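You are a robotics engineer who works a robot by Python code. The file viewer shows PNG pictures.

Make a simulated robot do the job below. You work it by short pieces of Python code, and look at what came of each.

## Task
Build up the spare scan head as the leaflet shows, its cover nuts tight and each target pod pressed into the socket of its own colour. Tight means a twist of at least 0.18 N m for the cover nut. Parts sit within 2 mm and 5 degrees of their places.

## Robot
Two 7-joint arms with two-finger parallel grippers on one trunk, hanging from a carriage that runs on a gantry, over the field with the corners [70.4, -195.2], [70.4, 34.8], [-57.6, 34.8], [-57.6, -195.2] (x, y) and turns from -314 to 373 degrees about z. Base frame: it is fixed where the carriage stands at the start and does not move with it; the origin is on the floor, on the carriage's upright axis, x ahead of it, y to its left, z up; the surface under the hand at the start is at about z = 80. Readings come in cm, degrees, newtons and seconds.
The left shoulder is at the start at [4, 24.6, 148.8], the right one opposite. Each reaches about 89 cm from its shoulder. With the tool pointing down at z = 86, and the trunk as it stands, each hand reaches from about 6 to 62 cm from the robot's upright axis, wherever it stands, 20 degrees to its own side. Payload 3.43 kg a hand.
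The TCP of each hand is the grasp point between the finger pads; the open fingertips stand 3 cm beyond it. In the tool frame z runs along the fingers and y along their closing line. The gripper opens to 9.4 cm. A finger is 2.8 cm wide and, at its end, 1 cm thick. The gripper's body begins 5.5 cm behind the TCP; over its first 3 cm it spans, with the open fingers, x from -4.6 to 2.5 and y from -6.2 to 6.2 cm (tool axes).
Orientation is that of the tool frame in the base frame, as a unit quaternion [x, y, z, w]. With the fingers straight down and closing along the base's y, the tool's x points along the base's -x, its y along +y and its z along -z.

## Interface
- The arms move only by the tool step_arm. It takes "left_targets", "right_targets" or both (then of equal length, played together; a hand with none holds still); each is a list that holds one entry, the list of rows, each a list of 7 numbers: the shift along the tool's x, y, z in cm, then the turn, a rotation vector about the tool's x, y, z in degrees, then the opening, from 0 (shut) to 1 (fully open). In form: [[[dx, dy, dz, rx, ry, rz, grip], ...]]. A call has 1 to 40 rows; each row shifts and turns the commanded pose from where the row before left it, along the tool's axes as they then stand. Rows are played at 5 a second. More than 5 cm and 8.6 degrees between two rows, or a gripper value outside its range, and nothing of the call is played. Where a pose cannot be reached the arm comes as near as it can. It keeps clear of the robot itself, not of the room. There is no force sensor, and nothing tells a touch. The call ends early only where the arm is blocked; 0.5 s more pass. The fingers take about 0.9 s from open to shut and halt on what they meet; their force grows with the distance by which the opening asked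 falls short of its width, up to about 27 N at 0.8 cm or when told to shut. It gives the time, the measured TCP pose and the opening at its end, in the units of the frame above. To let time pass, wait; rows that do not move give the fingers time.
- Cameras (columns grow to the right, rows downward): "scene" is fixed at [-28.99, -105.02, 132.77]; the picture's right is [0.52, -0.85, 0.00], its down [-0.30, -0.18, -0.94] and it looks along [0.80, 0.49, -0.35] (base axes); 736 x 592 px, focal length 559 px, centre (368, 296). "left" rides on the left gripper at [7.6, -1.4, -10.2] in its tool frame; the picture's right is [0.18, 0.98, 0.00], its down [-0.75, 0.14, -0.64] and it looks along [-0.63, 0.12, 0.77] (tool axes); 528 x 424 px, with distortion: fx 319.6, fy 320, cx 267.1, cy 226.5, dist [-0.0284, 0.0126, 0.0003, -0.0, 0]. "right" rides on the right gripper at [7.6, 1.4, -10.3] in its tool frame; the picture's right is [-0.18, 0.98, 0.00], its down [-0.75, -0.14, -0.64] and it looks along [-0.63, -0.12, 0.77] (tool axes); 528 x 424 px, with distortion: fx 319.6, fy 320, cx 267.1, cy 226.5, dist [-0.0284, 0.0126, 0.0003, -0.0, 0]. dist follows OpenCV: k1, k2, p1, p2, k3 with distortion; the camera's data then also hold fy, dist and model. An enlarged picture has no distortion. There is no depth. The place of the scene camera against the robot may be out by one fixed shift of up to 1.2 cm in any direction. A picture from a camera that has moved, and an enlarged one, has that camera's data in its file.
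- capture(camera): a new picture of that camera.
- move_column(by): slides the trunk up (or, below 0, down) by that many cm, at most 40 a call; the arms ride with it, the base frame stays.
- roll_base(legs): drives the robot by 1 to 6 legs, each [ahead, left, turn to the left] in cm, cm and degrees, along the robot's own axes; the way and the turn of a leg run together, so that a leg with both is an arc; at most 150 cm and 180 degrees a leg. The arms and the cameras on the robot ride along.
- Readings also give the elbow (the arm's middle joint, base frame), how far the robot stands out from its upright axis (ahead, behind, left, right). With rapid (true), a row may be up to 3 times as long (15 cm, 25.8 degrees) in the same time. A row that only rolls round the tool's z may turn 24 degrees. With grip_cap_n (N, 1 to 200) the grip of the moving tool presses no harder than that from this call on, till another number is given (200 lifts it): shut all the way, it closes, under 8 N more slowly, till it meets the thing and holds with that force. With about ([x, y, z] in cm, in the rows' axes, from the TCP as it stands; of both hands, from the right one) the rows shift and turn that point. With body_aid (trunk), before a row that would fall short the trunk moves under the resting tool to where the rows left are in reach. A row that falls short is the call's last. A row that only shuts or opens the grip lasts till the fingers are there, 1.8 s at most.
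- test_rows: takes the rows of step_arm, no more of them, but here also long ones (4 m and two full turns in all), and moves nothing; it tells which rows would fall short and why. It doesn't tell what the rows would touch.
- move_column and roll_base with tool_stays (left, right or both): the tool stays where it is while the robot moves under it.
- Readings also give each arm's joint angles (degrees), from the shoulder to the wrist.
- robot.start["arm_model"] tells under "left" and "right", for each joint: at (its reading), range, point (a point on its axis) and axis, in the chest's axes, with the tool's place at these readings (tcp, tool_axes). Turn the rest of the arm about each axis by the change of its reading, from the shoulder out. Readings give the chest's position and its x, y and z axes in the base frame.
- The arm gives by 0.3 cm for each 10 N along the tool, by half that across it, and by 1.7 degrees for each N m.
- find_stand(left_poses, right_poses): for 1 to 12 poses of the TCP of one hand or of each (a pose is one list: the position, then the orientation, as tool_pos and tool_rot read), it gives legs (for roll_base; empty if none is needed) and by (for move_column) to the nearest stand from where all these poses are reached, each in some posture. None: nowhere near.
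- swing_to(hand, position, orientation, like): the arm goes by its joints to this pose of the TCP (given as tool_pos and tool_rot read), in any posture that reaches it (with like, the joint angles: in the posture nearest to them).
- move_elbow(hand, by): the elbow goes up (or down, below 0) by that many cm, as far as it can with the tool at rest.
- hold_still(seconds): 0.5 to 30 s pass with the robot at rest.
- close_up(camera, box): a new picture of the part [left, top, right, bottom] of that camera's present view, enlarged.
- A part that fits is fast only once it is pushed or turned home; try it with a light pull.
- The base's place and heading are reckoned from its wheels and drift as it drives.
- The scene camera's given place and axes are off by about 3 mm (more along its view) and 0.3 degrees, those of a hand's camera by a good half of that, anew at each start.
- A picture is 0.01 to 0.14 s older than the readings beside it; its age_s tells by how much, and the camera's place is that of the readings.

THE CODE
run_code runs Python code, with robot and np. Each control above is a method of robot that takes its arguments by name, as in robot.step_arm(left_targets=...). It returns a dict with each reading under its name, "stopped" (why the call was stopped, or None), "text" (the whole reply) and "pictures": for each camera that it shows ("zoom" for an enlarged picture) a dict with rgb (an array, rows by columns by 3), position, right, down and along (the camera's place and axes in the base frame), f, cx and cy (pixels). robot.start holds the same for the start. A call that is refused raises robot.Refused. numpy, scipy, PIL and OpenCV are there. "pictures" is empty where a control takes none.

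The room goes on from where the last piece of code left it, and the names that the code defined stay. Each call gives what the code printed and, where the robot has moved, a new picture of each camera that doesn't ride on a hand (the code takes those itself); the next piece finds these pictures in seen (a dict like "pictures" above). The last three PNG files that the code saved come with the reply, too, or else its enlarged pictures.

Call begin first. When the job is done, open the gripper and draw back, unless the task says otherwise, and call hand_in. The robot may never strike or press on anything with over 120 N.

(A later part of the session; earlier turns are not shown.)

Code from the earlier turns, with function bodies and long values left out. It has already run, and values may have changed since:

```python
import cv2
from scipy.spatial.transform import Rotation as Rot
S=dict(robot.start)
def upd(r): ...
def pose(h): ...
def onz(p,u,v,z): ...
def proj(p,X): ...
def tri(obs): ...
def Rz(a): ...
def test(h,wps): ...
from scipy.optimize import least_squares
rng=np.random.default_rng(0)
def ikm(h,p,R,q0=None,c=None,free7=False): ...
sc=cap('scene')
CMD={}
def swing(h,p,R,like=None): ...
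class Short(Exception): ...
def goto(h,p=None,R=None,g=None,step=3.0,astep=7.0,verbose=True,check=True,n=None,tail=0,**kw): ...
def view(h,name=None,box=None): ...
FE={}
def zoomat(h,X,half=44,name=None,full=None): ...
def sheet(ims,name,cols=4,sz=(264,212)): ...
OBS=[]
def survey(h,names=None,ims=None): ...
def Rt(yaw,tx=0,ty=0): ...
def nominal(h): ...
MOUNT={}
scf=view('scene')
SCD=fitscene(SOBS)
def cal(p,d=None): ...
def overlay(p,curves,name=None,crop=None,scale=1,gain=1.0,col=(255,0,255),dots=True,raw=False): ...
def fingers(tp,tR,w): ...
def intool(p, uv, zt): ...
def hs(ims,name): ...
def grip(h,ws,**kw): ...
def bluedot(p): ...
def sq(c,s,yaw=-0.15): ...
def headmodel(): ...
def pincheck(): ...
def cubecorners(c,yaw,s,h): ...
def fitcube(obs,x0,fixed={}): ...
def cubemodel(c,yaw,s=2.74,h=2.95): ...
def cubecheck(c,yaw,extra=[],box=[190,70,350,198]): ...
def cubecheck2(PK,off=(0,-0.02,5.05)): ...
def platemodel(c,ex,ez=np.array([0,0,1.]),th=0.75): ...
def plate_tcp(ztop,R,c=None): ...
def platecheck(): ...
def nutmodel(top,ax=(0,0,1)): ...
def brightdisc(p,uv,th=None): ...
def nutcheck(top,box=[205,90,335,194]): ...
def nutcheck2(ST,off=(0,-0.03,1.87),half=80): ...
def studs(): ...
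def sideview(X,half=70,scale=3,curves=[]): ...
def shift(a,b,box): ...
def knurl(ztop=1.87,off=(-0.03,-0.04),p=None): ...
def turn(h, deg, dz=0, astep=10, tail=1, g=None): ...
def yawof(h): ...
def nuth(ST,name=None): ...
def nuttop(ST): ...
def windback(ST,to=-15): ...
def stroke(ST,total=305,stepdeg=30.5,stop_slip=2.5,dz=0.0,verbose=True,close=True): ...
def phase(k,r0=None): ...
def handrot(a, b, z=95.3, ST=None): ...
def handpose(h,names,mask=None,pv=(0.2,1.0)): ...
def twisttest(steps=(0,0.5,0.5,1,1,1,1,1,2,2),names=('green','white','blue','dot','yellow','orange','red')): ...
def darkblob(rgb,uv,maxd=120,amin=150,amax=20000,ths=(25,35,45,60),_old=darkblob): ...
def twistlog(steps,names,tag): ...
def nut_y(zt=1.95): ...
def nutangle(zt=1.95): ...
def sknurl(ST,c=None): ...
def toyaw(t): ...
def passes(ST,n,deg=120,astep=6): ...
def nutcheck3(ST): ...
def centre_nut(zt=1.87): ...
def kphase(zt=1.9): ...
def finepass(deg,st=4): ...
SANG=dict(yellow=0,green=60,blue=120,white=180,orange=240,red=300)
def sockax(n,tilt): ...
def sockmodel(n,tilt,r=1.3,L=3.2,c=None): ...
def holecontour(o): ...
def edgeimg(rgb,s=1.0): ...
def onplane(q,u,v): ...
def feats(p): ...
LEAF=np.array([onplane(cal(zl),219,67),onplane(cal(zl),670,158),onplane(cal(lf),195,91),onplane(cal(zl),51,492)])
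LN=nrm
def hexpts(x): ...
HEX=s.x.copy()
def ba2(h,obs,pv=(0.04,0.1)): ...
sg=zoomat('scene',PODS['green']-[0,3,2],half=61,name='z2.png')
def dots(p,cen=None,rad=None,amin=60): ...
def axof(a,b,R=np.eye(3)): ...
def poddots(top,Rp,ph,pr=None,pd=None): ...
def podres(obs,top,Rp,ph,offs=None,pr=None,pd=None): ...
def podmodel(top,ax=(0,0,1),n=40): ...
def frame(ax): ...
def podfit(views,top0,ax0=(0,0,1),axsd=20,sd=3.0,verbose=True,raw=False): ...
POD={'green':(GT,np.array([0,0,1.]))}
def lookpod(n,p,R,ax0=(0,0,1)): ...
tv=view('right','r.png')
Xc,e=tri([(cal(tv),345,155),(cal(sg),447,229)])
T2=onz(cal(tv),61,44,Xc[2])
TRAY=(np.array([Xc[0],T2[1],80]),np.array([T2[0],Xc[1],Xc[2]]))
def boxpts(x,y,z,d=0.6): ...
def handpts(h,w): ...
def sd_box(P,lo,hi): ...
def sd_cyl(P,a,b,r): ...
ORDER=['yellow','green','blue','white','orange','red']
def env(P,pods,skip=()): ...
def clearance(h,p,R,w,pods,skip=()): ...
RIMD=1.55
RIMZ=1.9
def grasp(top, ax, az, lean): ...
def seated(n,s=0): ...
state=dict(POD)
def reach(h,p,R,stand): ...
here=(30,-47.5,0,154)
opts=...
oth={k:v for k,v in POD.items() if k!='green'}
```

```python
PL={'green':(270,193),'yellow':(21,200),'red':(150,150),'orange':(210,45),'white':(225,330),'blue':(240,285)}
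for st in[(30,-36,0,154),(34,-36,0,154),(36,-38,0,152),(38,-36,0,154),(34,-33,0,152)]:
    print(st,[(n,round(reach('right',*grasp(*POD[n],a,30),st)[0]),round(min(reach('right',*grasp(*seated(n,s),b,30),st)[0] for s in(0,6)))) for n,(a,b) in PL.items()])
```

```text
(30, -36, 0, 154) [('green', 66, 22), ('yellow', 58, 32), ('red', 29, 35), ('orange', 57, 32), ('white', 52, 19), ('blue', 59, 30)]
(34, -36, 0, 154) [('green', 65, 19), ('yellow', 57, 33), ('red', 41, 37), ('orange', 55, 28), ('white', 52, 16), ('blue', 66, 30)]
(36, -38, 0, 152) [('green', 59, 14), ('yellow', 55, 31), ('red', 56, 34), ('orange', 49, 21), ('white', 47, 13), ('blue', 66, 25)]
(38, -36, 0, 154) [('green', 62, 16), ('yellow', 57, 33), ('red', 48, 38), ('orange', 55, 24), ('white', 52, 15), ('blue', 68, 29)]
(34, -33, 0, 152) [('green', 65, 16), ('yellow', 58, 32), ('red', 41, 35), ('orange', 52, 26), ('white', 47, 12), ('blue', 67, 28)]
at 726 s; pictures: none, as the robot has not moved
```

```python
goto('right',[52,-68,110],Rt(90),astep=8)
r=upd(robot.roll_base(legs=[[0.5,12,0]])); print(S['robot x, y, heading'],S['chest position'],r['stopped'])
pl_,_=pose('left'); swing('left',[52,0,113],Rt(-90))
swing('right',[64,-53,112],Rt(90))
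n0=len(OBS); ims=[]
for p,R in[([65,-52,112],Rt(90)),([63,-58,108],Rt(90)),([62,-52,110],Rt(180)),([63,-54,112],Rt(225)),([65,-55,112],Rt(270)),([63,-52,112],Rt(150))]:
    try: goto('right',p,R,astep=8,tail=1); survey('right',ims=ims)
    except Short as ex: print('skip',p,ex)
sheet(ims,'s.png',cols=8,sz=(160,128))
```

```text
right cmd [ 52. -68. 110.] err [-0.14  0.12  0.06] [ 0.24 -0.08 -0.16] w 9.39 t 727.7 q [  70.   49. -112.  136.  -72.  -36.   84.]
[30.16, -35.5, -0.1] [30.46, -35.56, 153.69] None
swing left [51.91, 0.1, 113.05] [-0.09  0.1   0.05] [0.    0.    0.162] None [74.0, 87.0, -111.2, 138.6, -64.1, -27.5, 45.7]
swing right [64.03, -52.84, 111.88] [ 0.03  0.16 -0.12] [ 0.081 -0.081 -0.162] None [87.8, 37.2, -119.7, 121.7, -63.6, -17.2, 80.8]
right cmd [ 65. -52. 112.] err [-0.08 -0.02 -0.02] [ 0.08 -0.08 -0.16] w 9.39 t 732.2 q [  88.   35. -119.  120.  -64.  -16.   81.]
34 ['yellow', 'green', 'blue', 'white']
right cmd [ 63. -58. 108.] err [ 0.02  0.04 -0.05] [ 0.16 -0.16 -0.16] w 9.39 t 733.3 q [  84.   45. -123.  120.  -58.  -22.   69.]
35 ['blue', 'red']
right cmd [ 62. -52. 110.] err [0.04 0.1  0.04] [-0.   -0.11  0.23] w 9.39 t 736.2 q [  89.   33. -125.  123.  -59.  -20.   -6.]
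36 ['blue', 'white', 'orange']
right cmd [ 63. -54. 112.] err [0.1  0.03 0.01] [ 0.15 -0.06 -0.08] w 9.39 t 737.7 q [  94.   37. -127.  125.  -59.  -17.  -53.]
37 ['blue', 'white', 'orange', 'red']
right cmd [ 65. -55. 112.] err [-0.1  -0.08  0.11] [0.   0.16 0.  ] w 9.39 t 739.6 q [  92.   39. -124.  122.  -61.  -15. -102.]
38 ['white', 'orange', 'red']
right cmd [ 63. -52. 112.] err [0.06 0.06 0.06] [ 0.03  0.11 -0.02] w 9.39 t 743.2 q [  82.   38. -112.  123.  -70.  -20.   23.]
39 ['green', 'blue', 'white', 'orange']
at 743 s; pictures: scene, s.png
```

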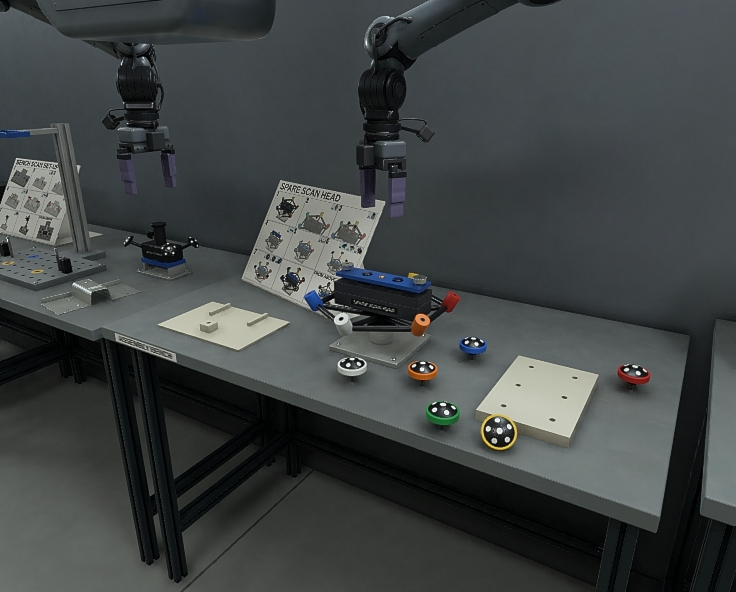

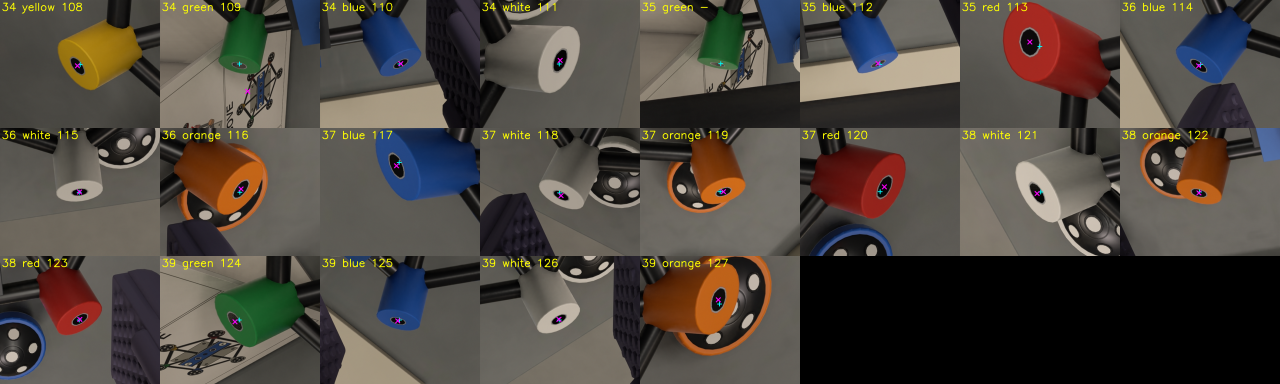

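```python
obs=[o for i,o in enumerate(OBS) if i>=n0 and i not in(109,112)]
vids=sorted({o['p']['vid'] for o in obs})
def f(x):
    P=hexpts(HEX+np.r_[x[:3],0,x[3]]); res=[]
    for o in obs:
        q=cal(o['p'],x[4+6*vids.index(o['p']['vid']):][:6]); X=P[o['n']]; res+=list((proj(q,X)[0]-o['uv'])/q['f']*((X-q['position'])@q['along'])/0.012)
    return np.r_[res,x[4:]/np.tile([0.04]*3+[0.1]*3,len(vids))]
s=least_squares(f,np.zeros(4+6*len(vids)),loss='soft_l1',f_scale=2); print('frame shift',s.x[:4],s.cost)
FS=s.x[:4].copy()
def W(X): X=np.array(X,float); c=np.array([HEX[0],HEX[1],0]); return (X-c)@Rz(FS[3]).T+c+FS[:3]
for n in SANG: FE[n]=W(FE[n])
for n in POD: POD[n]=(W(POD[n][0]),Rz(FS[3])@POD[n][1])
LEAF=W(LEAF)
sp=np.array(sc['position']); SCD=np.r_[W(sp+SCD[:3])-sp,np.degrees(Rot.from_matrix(Rz(FS[3])@Rot.from_rotvec(np.radians(SCD[3:])).as_matrix()).as_rotvec())]
H='right'
def pathclear(p0,Ra,p1,Rb,w,pods,skip=(),held=None,n=8):
    rv=Rot.from_matrix(Ra.T@Rb).as_rotvec(); best=(99,)
    for t in np.linspace(0,1,n):
        p=p0+(np.array(p1)-p0)*t; R=Ra@Rot.from_rotvec(rv*t).as_matrix(); c=clearance(H,p,R,w,pods,skip)
        if held is not None:
            P=np.vstack(podmodel(*held,n=20))@R.T+p
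            for k,v in env(P,pods,skip).items():
                if v<c[0]: c=(round(float(v),2),'held',k)
        if c[0]<best[0]: best=c
    return best
STATE=dict(POD); HELD=[None]
def safe(p,R=None,mind=1.0,skip=(),w=None,**kw):
    p0,Ra=CMD[H]; R=Ra if R is None else R
    w=max(S[H+'_gripper_width'],9.4*kw.get('g',0) if HELD[0] is None else 0) if w is None else w
    c=pathclear(p0,Ra,p,R,w,STATE,skip,HELD[0])
    if c[0]<mind: raise Short(f'clearance {c}')
    kw.setdefault('astep',8); r=goto(H,p,R,**kw); print('   clearance',c); return r
n='green'; gp,gR=grasp(*POD[n],270,30); print(gp,gR)
safe([50,-74,106],Rt(110))
safe(gp+[0,0,12],gR,g=7.4/9.4)
safe(gp+[0,0,5],gR,step=2,tail=2)
def podview(t,half=75,name=None):
    full=view(H); return zoomat(H,t,half=half,full=full)
z=podview(POD[n][0]-[0,0,1.5],half=85); s=zoomat('scene',POD[n][0]-[0,0,1],half=61,full=scf)
t,a,c,k=podfit([z,s],POD[n][0],POD[n][1]); print(t-POD[n][0])
hs([overlay(z,podmodel(t,a),None,scale=1.4,gain=1.3),overlay(s,podmodel(t,a)+fingers(*CMD[H],7.4),None,gain=1.3)],'s.png')
```

```text
frame shift [ 0.08  -0.088 -0.043  0.255] 17.9942876758957
[ 43.196 -76.215  84.805] [[-0.    -1.     0.   ]
 [-0.866  0.     0.5  ]
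 [-0.5   -0.    -0.866]]
right cmd [ 50. -74. 106.] err [0.05 0.01 0.  ] [0.13 0.19 0.2 ] w 9.39 t 745.5 q [  70.   87. -122.  129.  -46.  -30.    9.]
   clearance (8.74, 'finger', 'head')
right cmd [ 43.196 -76.215  96.805] err [0.024 0.005 0.015] [-0.16  0.    0.  ] w 7.42 t 747.2 q [  48.   84. -125.  103.   -9.   13.    7.]
   clearance (9.31, 'finger', 'pod_green')
right cmd [ 43.196 -76.215  89.805] err [-0.066  0.155 -0.025] [-0.16  0.    0.  ] w 7.42 t 748.5 q [  35.   72. -120.   89.   -1.   16.   10.]
   clearance (2.74, 'finger', 'pod_green')
top [ 43.085 -75.271  84.785] axis [-0.001  0.003  1.   ] tilt 0.2 dots [5, 4] cost 5.9
[-0.11  -0.006  0.075]
at 749 s; pictures: scene, s.png
```

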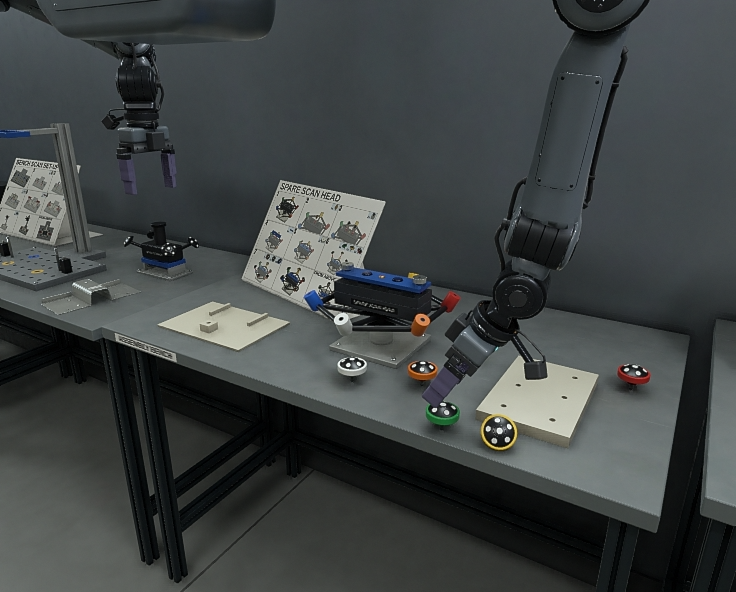

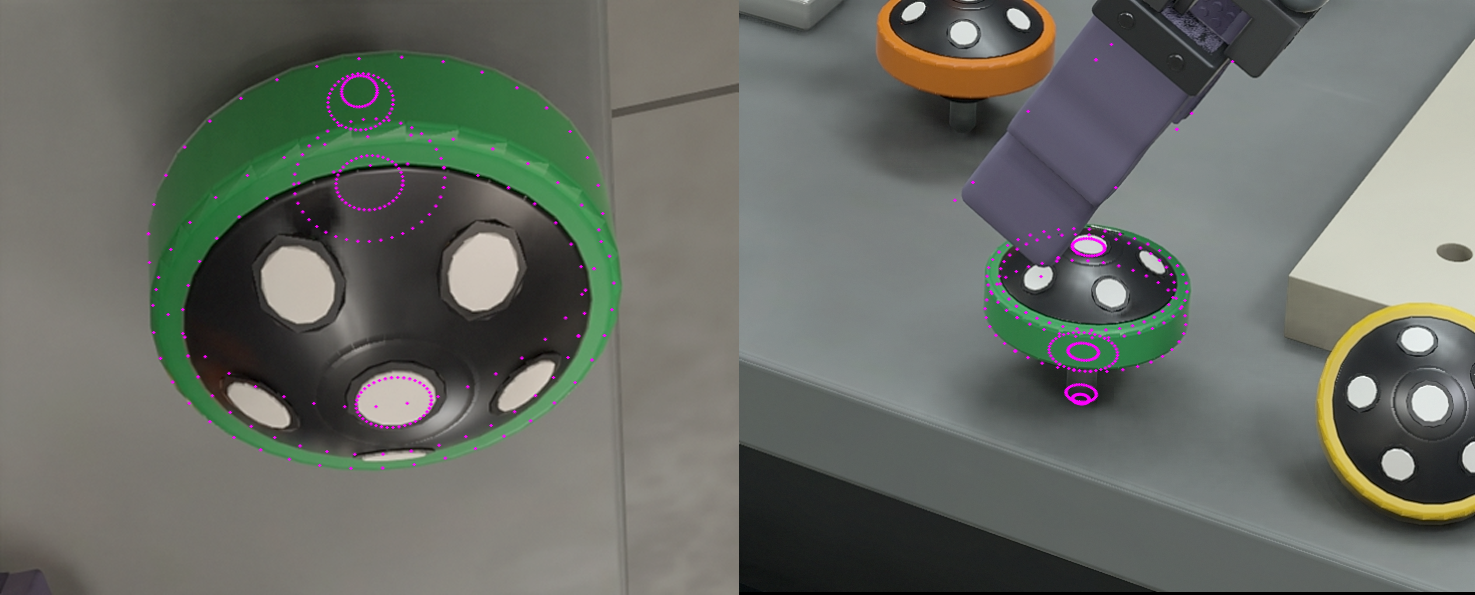

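```python
def toolview(p):
    q=dict(p); t,Rm=MOUNT[p['hand']]; q['position']=t.copy(); q['right'],q['down'],q['along']=Rm[:,0],Rm[:,1],Rm[:,2]; return q
AX0=np.array([-0.5,0,-0.866]); TOP0=np.array([0,0,RIMZ])+RIMD*AX0
def inhand(top0=None,ax0=None,axsd=20,verbose=True):
    top0=TOP0 if top0 is None else top0; ax0=AX0 if ax0 is None else ax0
    z=view(H,None,[180,75,360,219]); q=toolview(z)
    t,a,c,k=podfit([q],top0,ax0,axsd=axsd,sd=0.5,raw=True,verbose=False)
    rim=t-RIMD*a; tip=t-4.68*a
    if verbose: print('in tool: rim',rim,'tip',tip,'lean',round(np.degrees(np.arctan2(-a[0],-a[2])),2),'side',round(np.degrees(np.arcsin(a[1])),2),'dots',k,'cost',round(c,1))
    return t,a,overlay(q,podmodel(t,a)+fingers(np.zeros(3),np.eye(3),S[H+'_gripper_width']),None,scale=1.5,gain=1.3,raw=True)
POD[n]=(t,np.array([0,0,1.])); STATE.pop(n)
gp,gR=grasp(*POD[n],270,30)
safe(gp+[0,0,1.5],gR,step=1.2,verbose=False)
safe(gp,gR,step=0.7,tail=2)
t,a,im=inhand(); s=zoomat('scene',POD[n][0]+[0,-4,0],half=80,full=scf)
hs([im,s['rgb']],'s.png')
```

```text
clearance (2.98, 'finger', 'table')
right cmd [ 43.085 -76.221  84.88 ] err [-0.085 -0.079  0.02 ] [-0.18  0.14  0.12] w 7.42 t 751.2 q [  29.   64. -118.   77.    4.   19.   13.]
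   clearance (1.48, 'finger', 'table')
in tool: rim [ 0.857 -0.649  0.505] tip [ 2.515 -1.33   3.071] lean 32.85 side 12.55 dots [3] cost 48.5
at 751 s; pictures: scene, s.png
```

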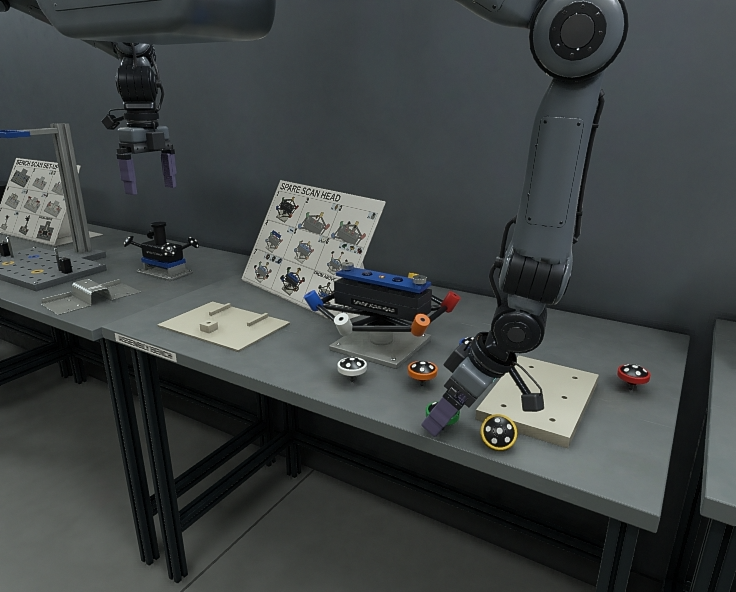

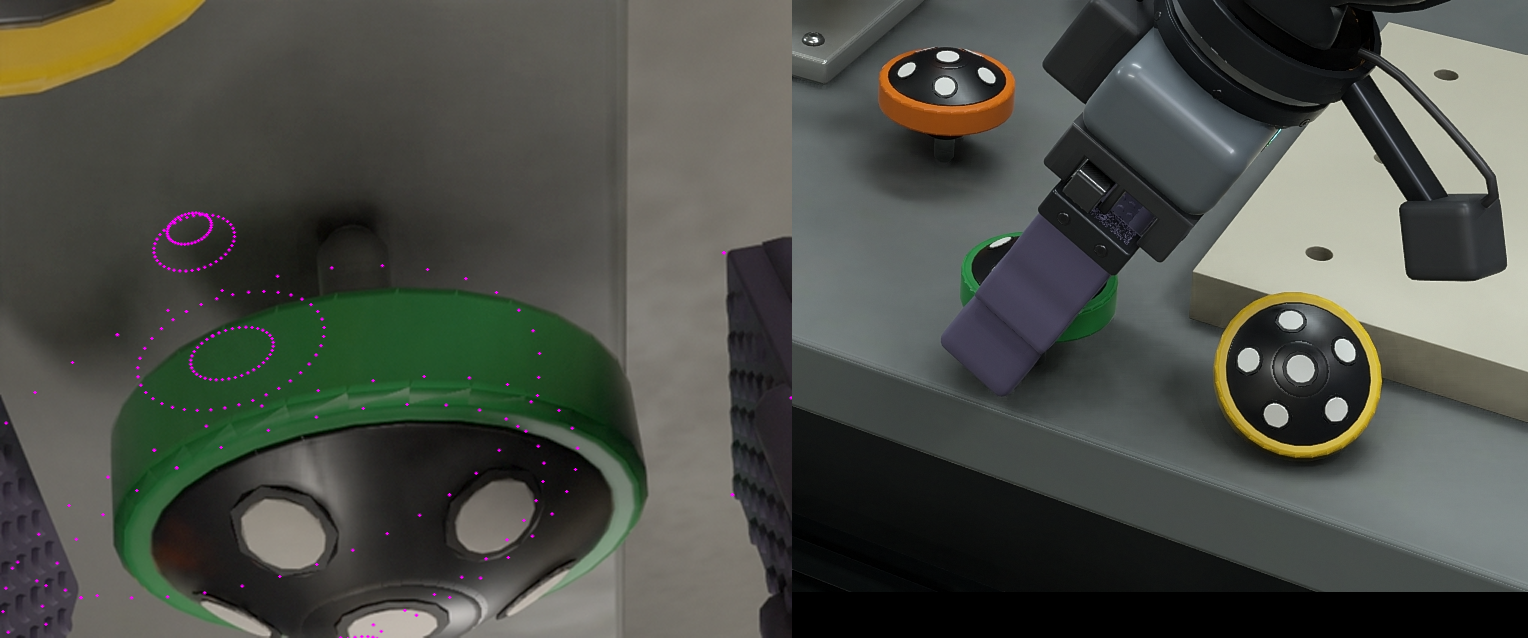

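```python
def edgefit(q,top,ax,uvs,fixy=None,pegw=1.0):
    # refine a pod pose with dots, the dome/rim border, the rim's near lower edge and the peg's sides
    R0_=frame(ax); E=edgeimg(q['rgb'],1.2); best=None
    for ph in range(0,72,6):
        r=np.abs(podres([(q,uvs,1)],top,R0_,ph)).sum()
        if best is None or r<best[0]: best=(r,ph)
    x=np.r_[top,0,0,best[1]]
    def samples(x):
        t=x[:3]; a=axof(x[3],x[4],R0_)[:,2]; v=t-q['position']; v/=np.linalg.norm(v); s_=np.cross(a,v); s_/=np.linalg.norm(s_); e=np.cross(a,s_); e*=-np.sign(e@v)
        P=[];N=[]
        for th in np.radians(np.arange(-65,66,6)):
            d=np.cos(th)*e+np.sin(th)*s_; P.append(t-RIN[0]*a+RIN[1]*d); N.append(d*0.5-a*0.5)
        for th in np.radians(np.arange(-65,66,6)):
            d=np.cos(th)*e+np.sin(th)*s_; P.append(t-RLO[0]*a+RLO[1]*d); N.append(d*0.5-a*0.5)
        for dd in np.linspace(4.05,4.4,6):
            for sg in(-1,1): P.append(t-dd*a+sg*0.395*s_); N.append(sg*s_)
        return np.array(P),np.array(N)
    sc_=((top-q['position'])@q['along'])/q['f']
    for rng_ in(14,7,4):
        P,N=samples(x); uv=proj(q,P); nn=proj(q,P+0.01*N)-uv; nn/=np.linalg.norm(nn,axis=1)[:,None]
        ts=np.arange(-rng_,rng_+0.1,0.25); U=(uv[:,None]+ts[None,:,None]*nn[:,None]).astype(np.float32)
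        e=cv2.remap(E,U[...,0],U[...,1],cv2.INTER_CUBIC); i=e.argmax(1); tgt=U[np.arange(len(P)),i]; w=np.clip(e.max(1)/25,0,1); w[-12:]*=pegw
        def f(x):
            P,_=samples(x); r=((proj(q,P)-tgt)*nn).sum(1)*sc_*w/0.02
            return np.r_[r,podres([(q,uvs,1)],x[:3],axof(x[3],x[4],R0_),x[5])/0.008]
        s=least_squares(f,x,loss='soft_l1',f_scale=1.5); x=s.x
    return x[:3],axof(x[3],x[4],R0_)[:,2],s.fun
RIN=(1.02,2.30); RLO=(2.03,2.62)
def inhand(top0=None,ax0=None,axsd=10,verbose=True):
    top0=TOP0 if top0 is None else top0; ax0=AX0 if ax0 is None else ax0
    z=view(H,None,[175,100,365,252]); q=toolview(z)
    t,a,c,k=podfit([q],top0,ax0,axsd=axsd,sd=0.3,raw=True,verbose=False)
    def rep(t,a,tag): print(tag,'rim',t-RIMD*a,'tip',t-4.68*a,'lean',round(np.degrees(np.arctan2(-a[0],-a[2])),2),'side',round(np.degrees(np.arcsin(a[1])),2))
    if verbose: rep(t,a,f'dots {k} cost {c:.1f}')
    sc_=q['f']/((t-q['position'])@q['along']); uvs=[d[0] for d in dots(q,proj(q,t-0.4*a)[0],3.0*sc_,amin=0.08*sc_**2) if 0.55<max(d[2])/sc_<1.15 and min(d[2])/max(d[2])>0.22]
    t,a,fun=edgefit(q,t,a,uvs)
    if verbose: rep(t,a,f'edges {np.mean(fun[:22])*0.02:.3f} {np.mean(fun[22:44])*0.02:.3f} {np.abs(fun[44:56]).mean()*0.02:.3f}')
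    return t,a,overlay(q,podmodel(t,a)+fingers(np.zeros(3),np.eye(3),S[H+'_gripper_width']),None,scale=1.5,gain=1.5,raw=True)
t,a,im=inhand(); hs([im],'s.png')
```

```text
dots [3] cost 1.4 rim [-0.295  0.055  2.326] tip [1.248 0.184 5.046] lean 29.56 side -2.37
edges 0.026 -0.024 0.019 rim [0.014 0.038 1.971] tip [1.696 0.05  4.611] lean 32.51 side -0.22
at 751 s; pictures: s.png
```

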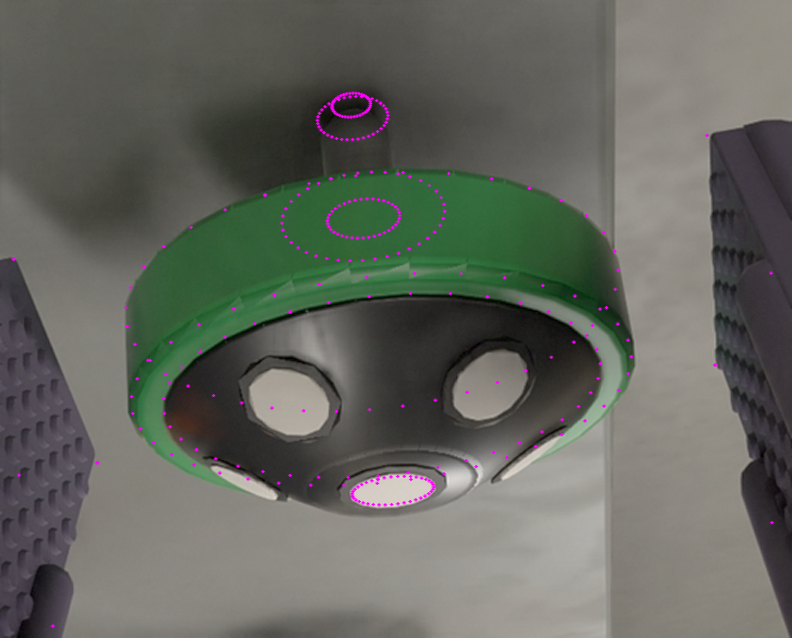

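```python
zc=view(H,None,[175,100,365,252]); qc=toolview(zc)
def rimcal(q,top,ax):
    E=edgeimg(q['rgb'],1.2); v=top-q['position']; v/=np.linalg.norm(v); s_=np.cross(ax,v); s_/=np.linalg.norm(s_); e=np.cross(ax,s_); e*=-np.sign(e@v); out=[]
    for (d0,r0),lim in((RIN,75),(RLO,80)):
        th=np.radians(np.arange(-lim,lim+1,3)); D=np.outer(np.cos(th),e)+np.outer(np.sin(th),s_); best=(0,)
        for d in np.arange(d0-0.2,d0+0.2,0.01):
            for r in np.arange(r0-0.15,r0+0.15,0.01):
                uv=proj(q,top-d*ax+r*D).astype(np.float32); sc_=np.sqrt(cv2.remap(E,uv[None,:,0],uv[None,:,1],cv2.INTER_LINEAR)).mean()
                if sc_>best[0]: best=(round(sc_,2),round(d,2),round(r,2))
        out.append(best)
    return out
t,a,c,k=podfit([qc],TOP0,AX0,axsd=0.05,sd=0.3,raw=True); print('rim',t-RIMD*a,rimcal(qc,t,a))
t,a,c,k=podfit([z],POD['green'][0],(0,0,1),axsd=0.05,sd=0.3); print(rimcal(cal(z),t,a))
grip(H,[6.4,5.9,5.55,5.2,4.7,4.0,2.0,0,0])
t,a,im=inhand(); 
safe(gp+[0,0,6],gR,step=1.2,tail=2)
t,a,im2=inhand(); hs([im,im2],'s.png')
```

```text
top [-1.101 -0.03   1.032] axis [-0.5   -0.    -0.866] tilt 150.0 dots [3] cost 21.9
rim [-0.326 -0.029  2.375] [(np.float32(13.48), np.float64(0.98), np.float64(2.37)), (np.float32(9.52), np.float64(2.09), np.float64(2.73))]
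top [ 43.057 -75.237  84.701] axis [-0. -0.  1.] tilt 0.0 dots [5] cost 0.4
[(np.float32(15.11), np.float64(0.94), np.float64(2.31)), (np.float32(8.17), np.float64(2.0), np.float64(2.65))]
width 5.21 t 754.0
dots [3] cost 0.5 rim [-0.189  0.008  2.15 ] tip [ 1.35  -0.005  4.876] lean 29.44 side 0.23
edges 0.030 -0.021 0.016 rim [-0.012  0.033  1.992] tip [1.68  0.029 4.626] lean 32.72 side 0.07
right cmd [ 43.085 -76.221  90.88 ] err [-0.005  0.041 -0.12 ] [-0.16  0.    0.  ] w 5.21 t 755.7 q [  34.   74. -118.   91.   -3.   16.    9.]
   clearance (1.48, 'finger', 'table')
dots [3] cost 0.7 rim [-0.2   -0.033  2.178] tip [ 1.373 -0.118  4.882] lean 30.2 side 1.57
edges 0.035 -0.026 0.033 rim [0.004 0.032 1.963] tip [1.686 0.021 4.603] lean 32.51 side 0.19
at 756 s; pictures: scene, s.png
```

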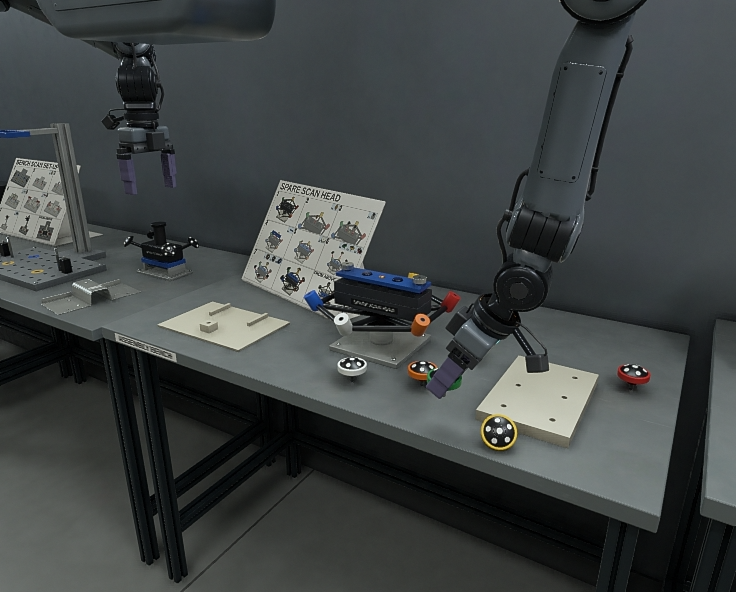

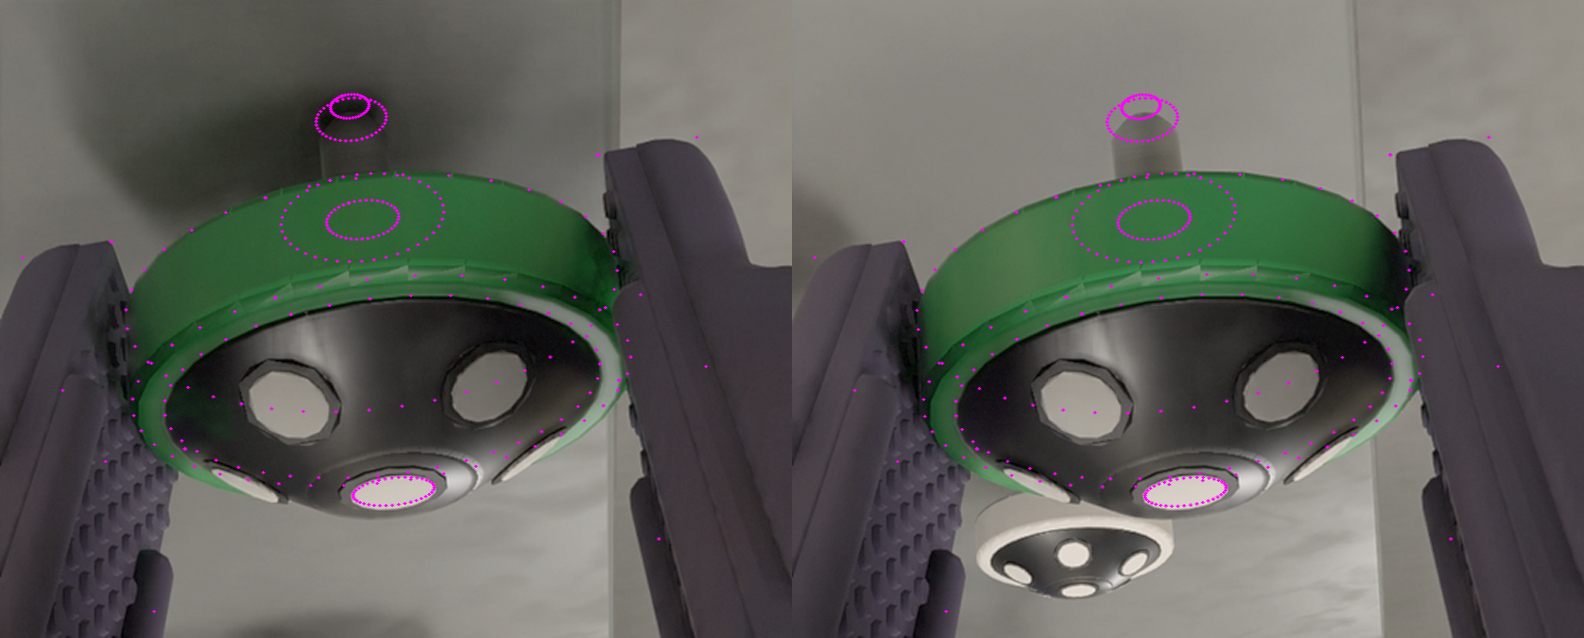

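```python
RIN=(0.94,2.31); RLO=(2.0,2.65)
PROF=[(0,0.42),(0.94,2.31),(1.05,2.65),(2.0,2.65),(3.15,0.9),(3.15,0.4),(4.42,0.4),(4.62,0.2)]; PLEN=4.62
t,a,im=inhand(); 
z=view(H,None,[215,105,303,176]); q=toolview(z)
s=zoomat('scene',CMD[H][0]-[0,0,2],half=61,full=scf); tp,tR=CMD[H]
hs([overlay(q,podmodel(t,a),None,scale=1.4,gain=1.5,raw=True),overlay(s,podmodel(tp+tR@t,tR@a),None,crop=(tp+tR@(t-2.5*a),150),scale=2,gain=1.5)],'s.png')
```

```text
dots [3] cost 0.5 rim [-0.18  -0.004  2.144] tip [ 1.369 -0.041  4.863] lean 29.67 side 0.68
edges 0.013 -0.009 0.019 rim [-0.049  0.025  1.987] tip [1.532 0.004 4.688] lean 30.35 side 0.4
at 756 s; pictures: s.png
```

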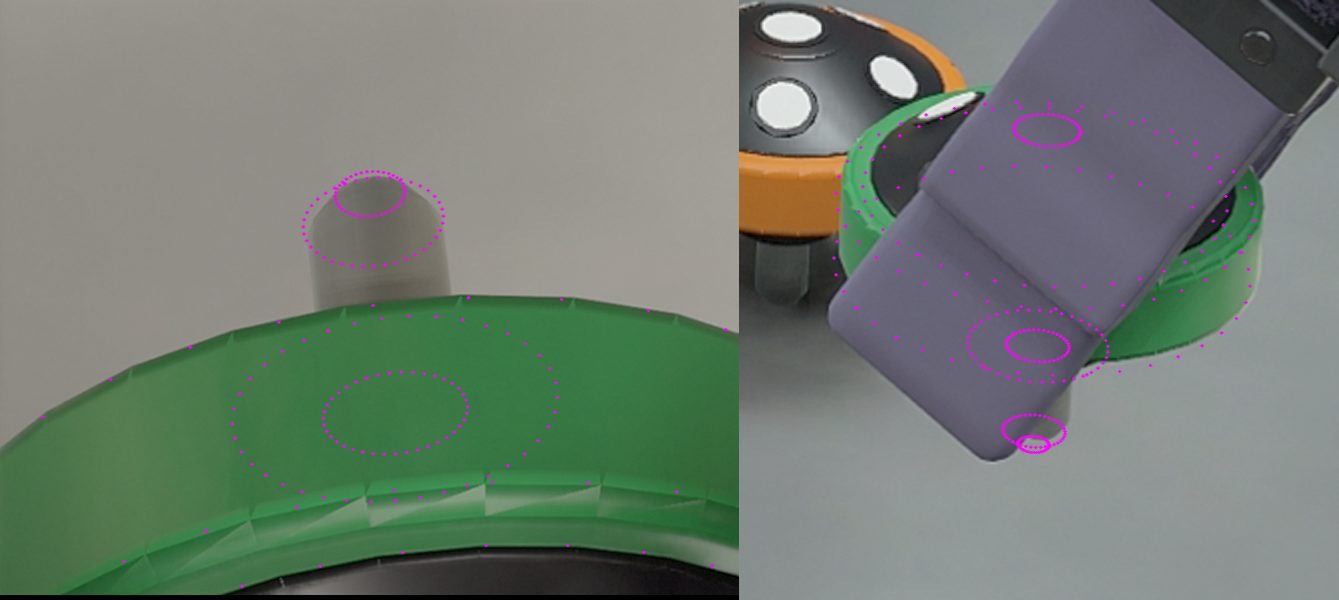

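```python
HUB=3.15
def setheld(t,a): HELD[0]=(np.array(t),np.array(a)/np.linalg.norm(a))
a_=np.array([-np.sin(np.radians(30.2)),0.003,-np.cos(np.radians(30.2))]); setheld(np.array([-0.02,0.025,1.94])+RIMD*a_,a_)
def inspose(n,az,gap,corr=np.zeros(3)):
    # gap: distance of the peg's tip from the socket's face (negative: inside)
    t,a=HELD[0]; ax=sockax(n,30); e=np.array([np.cos(np.radians(az)),np.sin(np.radians(az)),0]); e=e-(e@ax)*ax; e/=np.linalg.norm(e)
    et=np.array([1.,0,0]); et=et-(et@a)*a; et/=np.linalg.norm(et)
    R=np.c_[e,np.cross(ax,e),ax]@np.c_[et,np.cross(a,et),a].T
    return FE[n]+(gap+PLEN)*ax-R@t+corr,R
_sockax=sockax
def sockax(n,tilt=30): return Rz(0.25)@_sockax(n,tilt)
n='green'; AZ=193
p6,Ri=inspose(n,AZ,7); print(p6)
safe([46,-72,104],Rt(70,tx=15),step=3)
safe([56,-52,107],Rt(30),step=3)
print(S['right_joint angles'],reach('right',p6,Ri,(30.4,-35.5,0,S['chest position'][2])))
p0,Ra=CMD[H]; print(pathclear(p0,Ra,p6+[0,0,3],Ri,5.2,STATE,(),HELD[0]))
print(test('right',[(p6+[0,0,3],Ri),(p6,Ri),(inspose(n,AZ,-2.2)[0],Ri)]))
```

```text
[ 74.303 -33.405 102.054]
right cmd [ 46. -72. 104.] err [-0.19 -0.17 -0.01] [-0.08 -0.06 -0.13] w 5.21 t 757.2 q [  44.   92. -108.  126.  -27.  -16.   35.]
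   clearance (6.04, 'held', 'table')
right cmd [ 56. -52. 107.] err [-0.05  0.11 -0.05] [0.08 0.14 0.02] w 5.2 t 759.4 q [  64.   40. -106.  126.  -74.  -35.  143.]
   clearance (7.38, 'held', 'head')
[63.8, 40.4, -105.6, 125.5, -74.0, -34.9, 142.7] (np.float64(18.116802744988377), array([ 25.789,   0.647, -64.495,  75.9  ,   3.943, -96.883,  40.924]))
(4.26, 'held', 'head')
every row is in reach
at 759 s; pictures: scene
```

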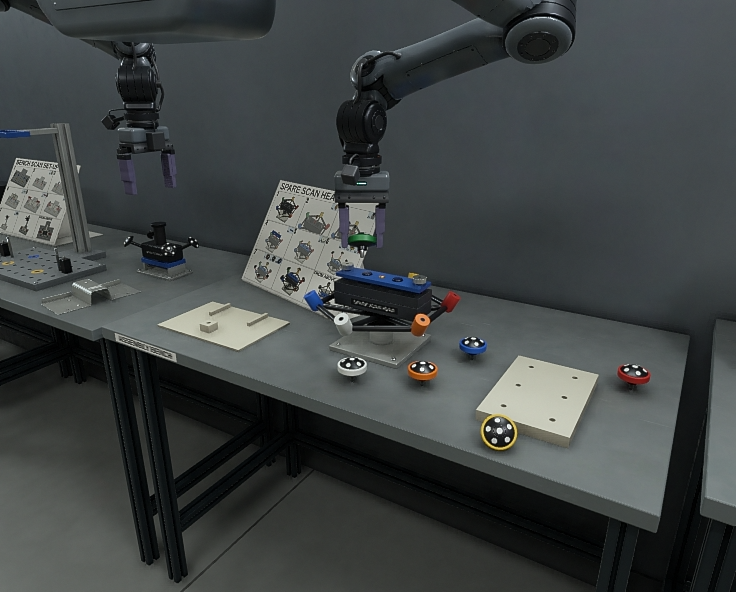

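```python
safe(p6+[0,0,3],Ri,step=2.5,astep=6)
safe(inspose(n,AZ,3)[0],Ri,step=1.5,tail=2)
print(S['right_elbow'],S['chest position'])
t,a,im=inhand()
f=view(H); tp,tR=CMD[H]
def allsock(): return [c for m in SANG for c in sockmodel(m,30,r=1.38,L=3.4)[:2]]
overlay(f,allsock(),'r.png',scale=2,gain=1.4)
s=zoomat('scene',FE[n]+[0,0,4],half=80,full=scf); overlay(s,podmodel(tp+tR@HELD[0][0],tR@HELD[0][1]),'z1.png',gain=1.3)
```

```text
right cmd [ 74.303 -33.405 105.054] err [-0.143 -0.085 -0.104] [-0.14  0.04  0.05] w 5.2 t 762.1 q [  75.  -15. -120.   66.  -79.  -20.  162.]
   clearance (4.26, 'held', 'head')
right cmd [ 73.304 -35.138  98.59 ] err [-0.074 -0.062 -0.12 ] [-0.04  0.08  0.17] w 5.2 t 763.6 q [  66.  -14. -122.   59.  -74.  -26.  157.]
   clearance (1.82, 'held', 'leaflet')
[63.45, -49.78, 139.18] [30.43, -35.51, 153.47]
dots [2] cost 0.0 rim [-0.051  0.078  1.927] tip [1.398 0.142 4.7  ] lean 27.59 side -1.18
edges 0.015 -0.007 0.017 rim [-0.056  0.023  1.972] tip [ 1.493 -0.002  4.691] lean 29.67 side 0.45
Traceback (most recent call last):
  File "code114", line 8, in <module>
    overlay(f,allsock(),'r.png',scale=2,gain=1.4)
    ~~~~~~~^^^^^^^^^^^^^^^^^^^^^^^^^^^^^^^^^^^^^^
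  File "code29", line 30, in overlay
    for u,v in uv: cv2.circle(im,(int(u*16),int(v*16)),16,col,-1,cv2.LINE_AA,4)
                   ~~~~~~~~~~^^^^^^^^^^^^^^^^^^^^^^^^^^^^^^^^^^^^^^^^^^^^^^^^^^
cv2.error: OpenCV(4.12.0) :-1: error: (-5:Bad argument) in function 'circle'
> Overload resolution failed:
>  - Can't parse 'center'. Sequence item with index 0 has a wrong type
>  - Can't parse 'center'. Sequence item with index 0 has a wrong type
at 764 s; pictures: scene, 1935_zoom.png
```

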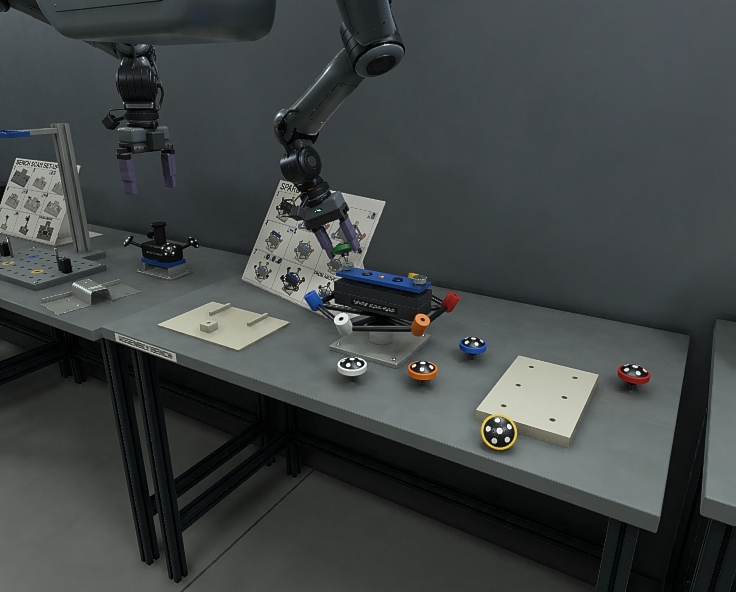

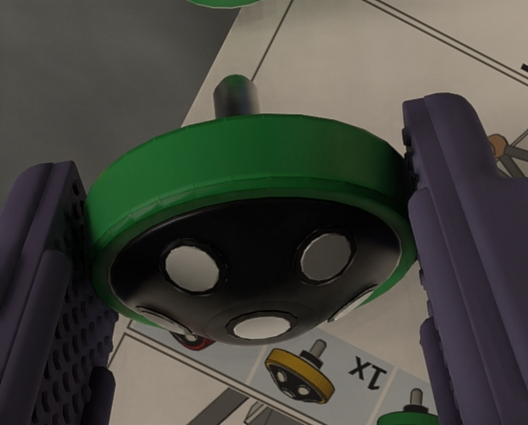

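```python
_overlay=overlay
def overlay(p,curves,name=None,**kw):
    q=p if kw.get('raw') else cal(p); cs=[]
    for c in curves:
        c=np.atleast_2d(c); d=(c-q['position']); zc=d@q['along']; m=(zc>2)&(np.linalg.norm(d,axis=1)<zc*1.7)
        if m.any(): cs.append(c[m])
    return _overlay(p,cs,name,**kw)
f=view(H); tp,tR=CMD[H]
overlay(f,allsock(),'r.png',scale=2,gain=1.4)
s=zoomat('scene',FE[n]+[0,0,4],half=61,full=scf); overlay(s,podmodel(tp+tR@HELD[0][0],tR@HELD[0][1]),'z1.png',gain=1.3,crop=(FE[n]+[0,0,6],150),scale=3)
z=view(H,None,[195,45,315,165]); overlay(z,allsock(),'z2.png',scale=2,gain=1.4)
```

```text
at 764 s; pictures: r.png, z1.png, z2.png
```

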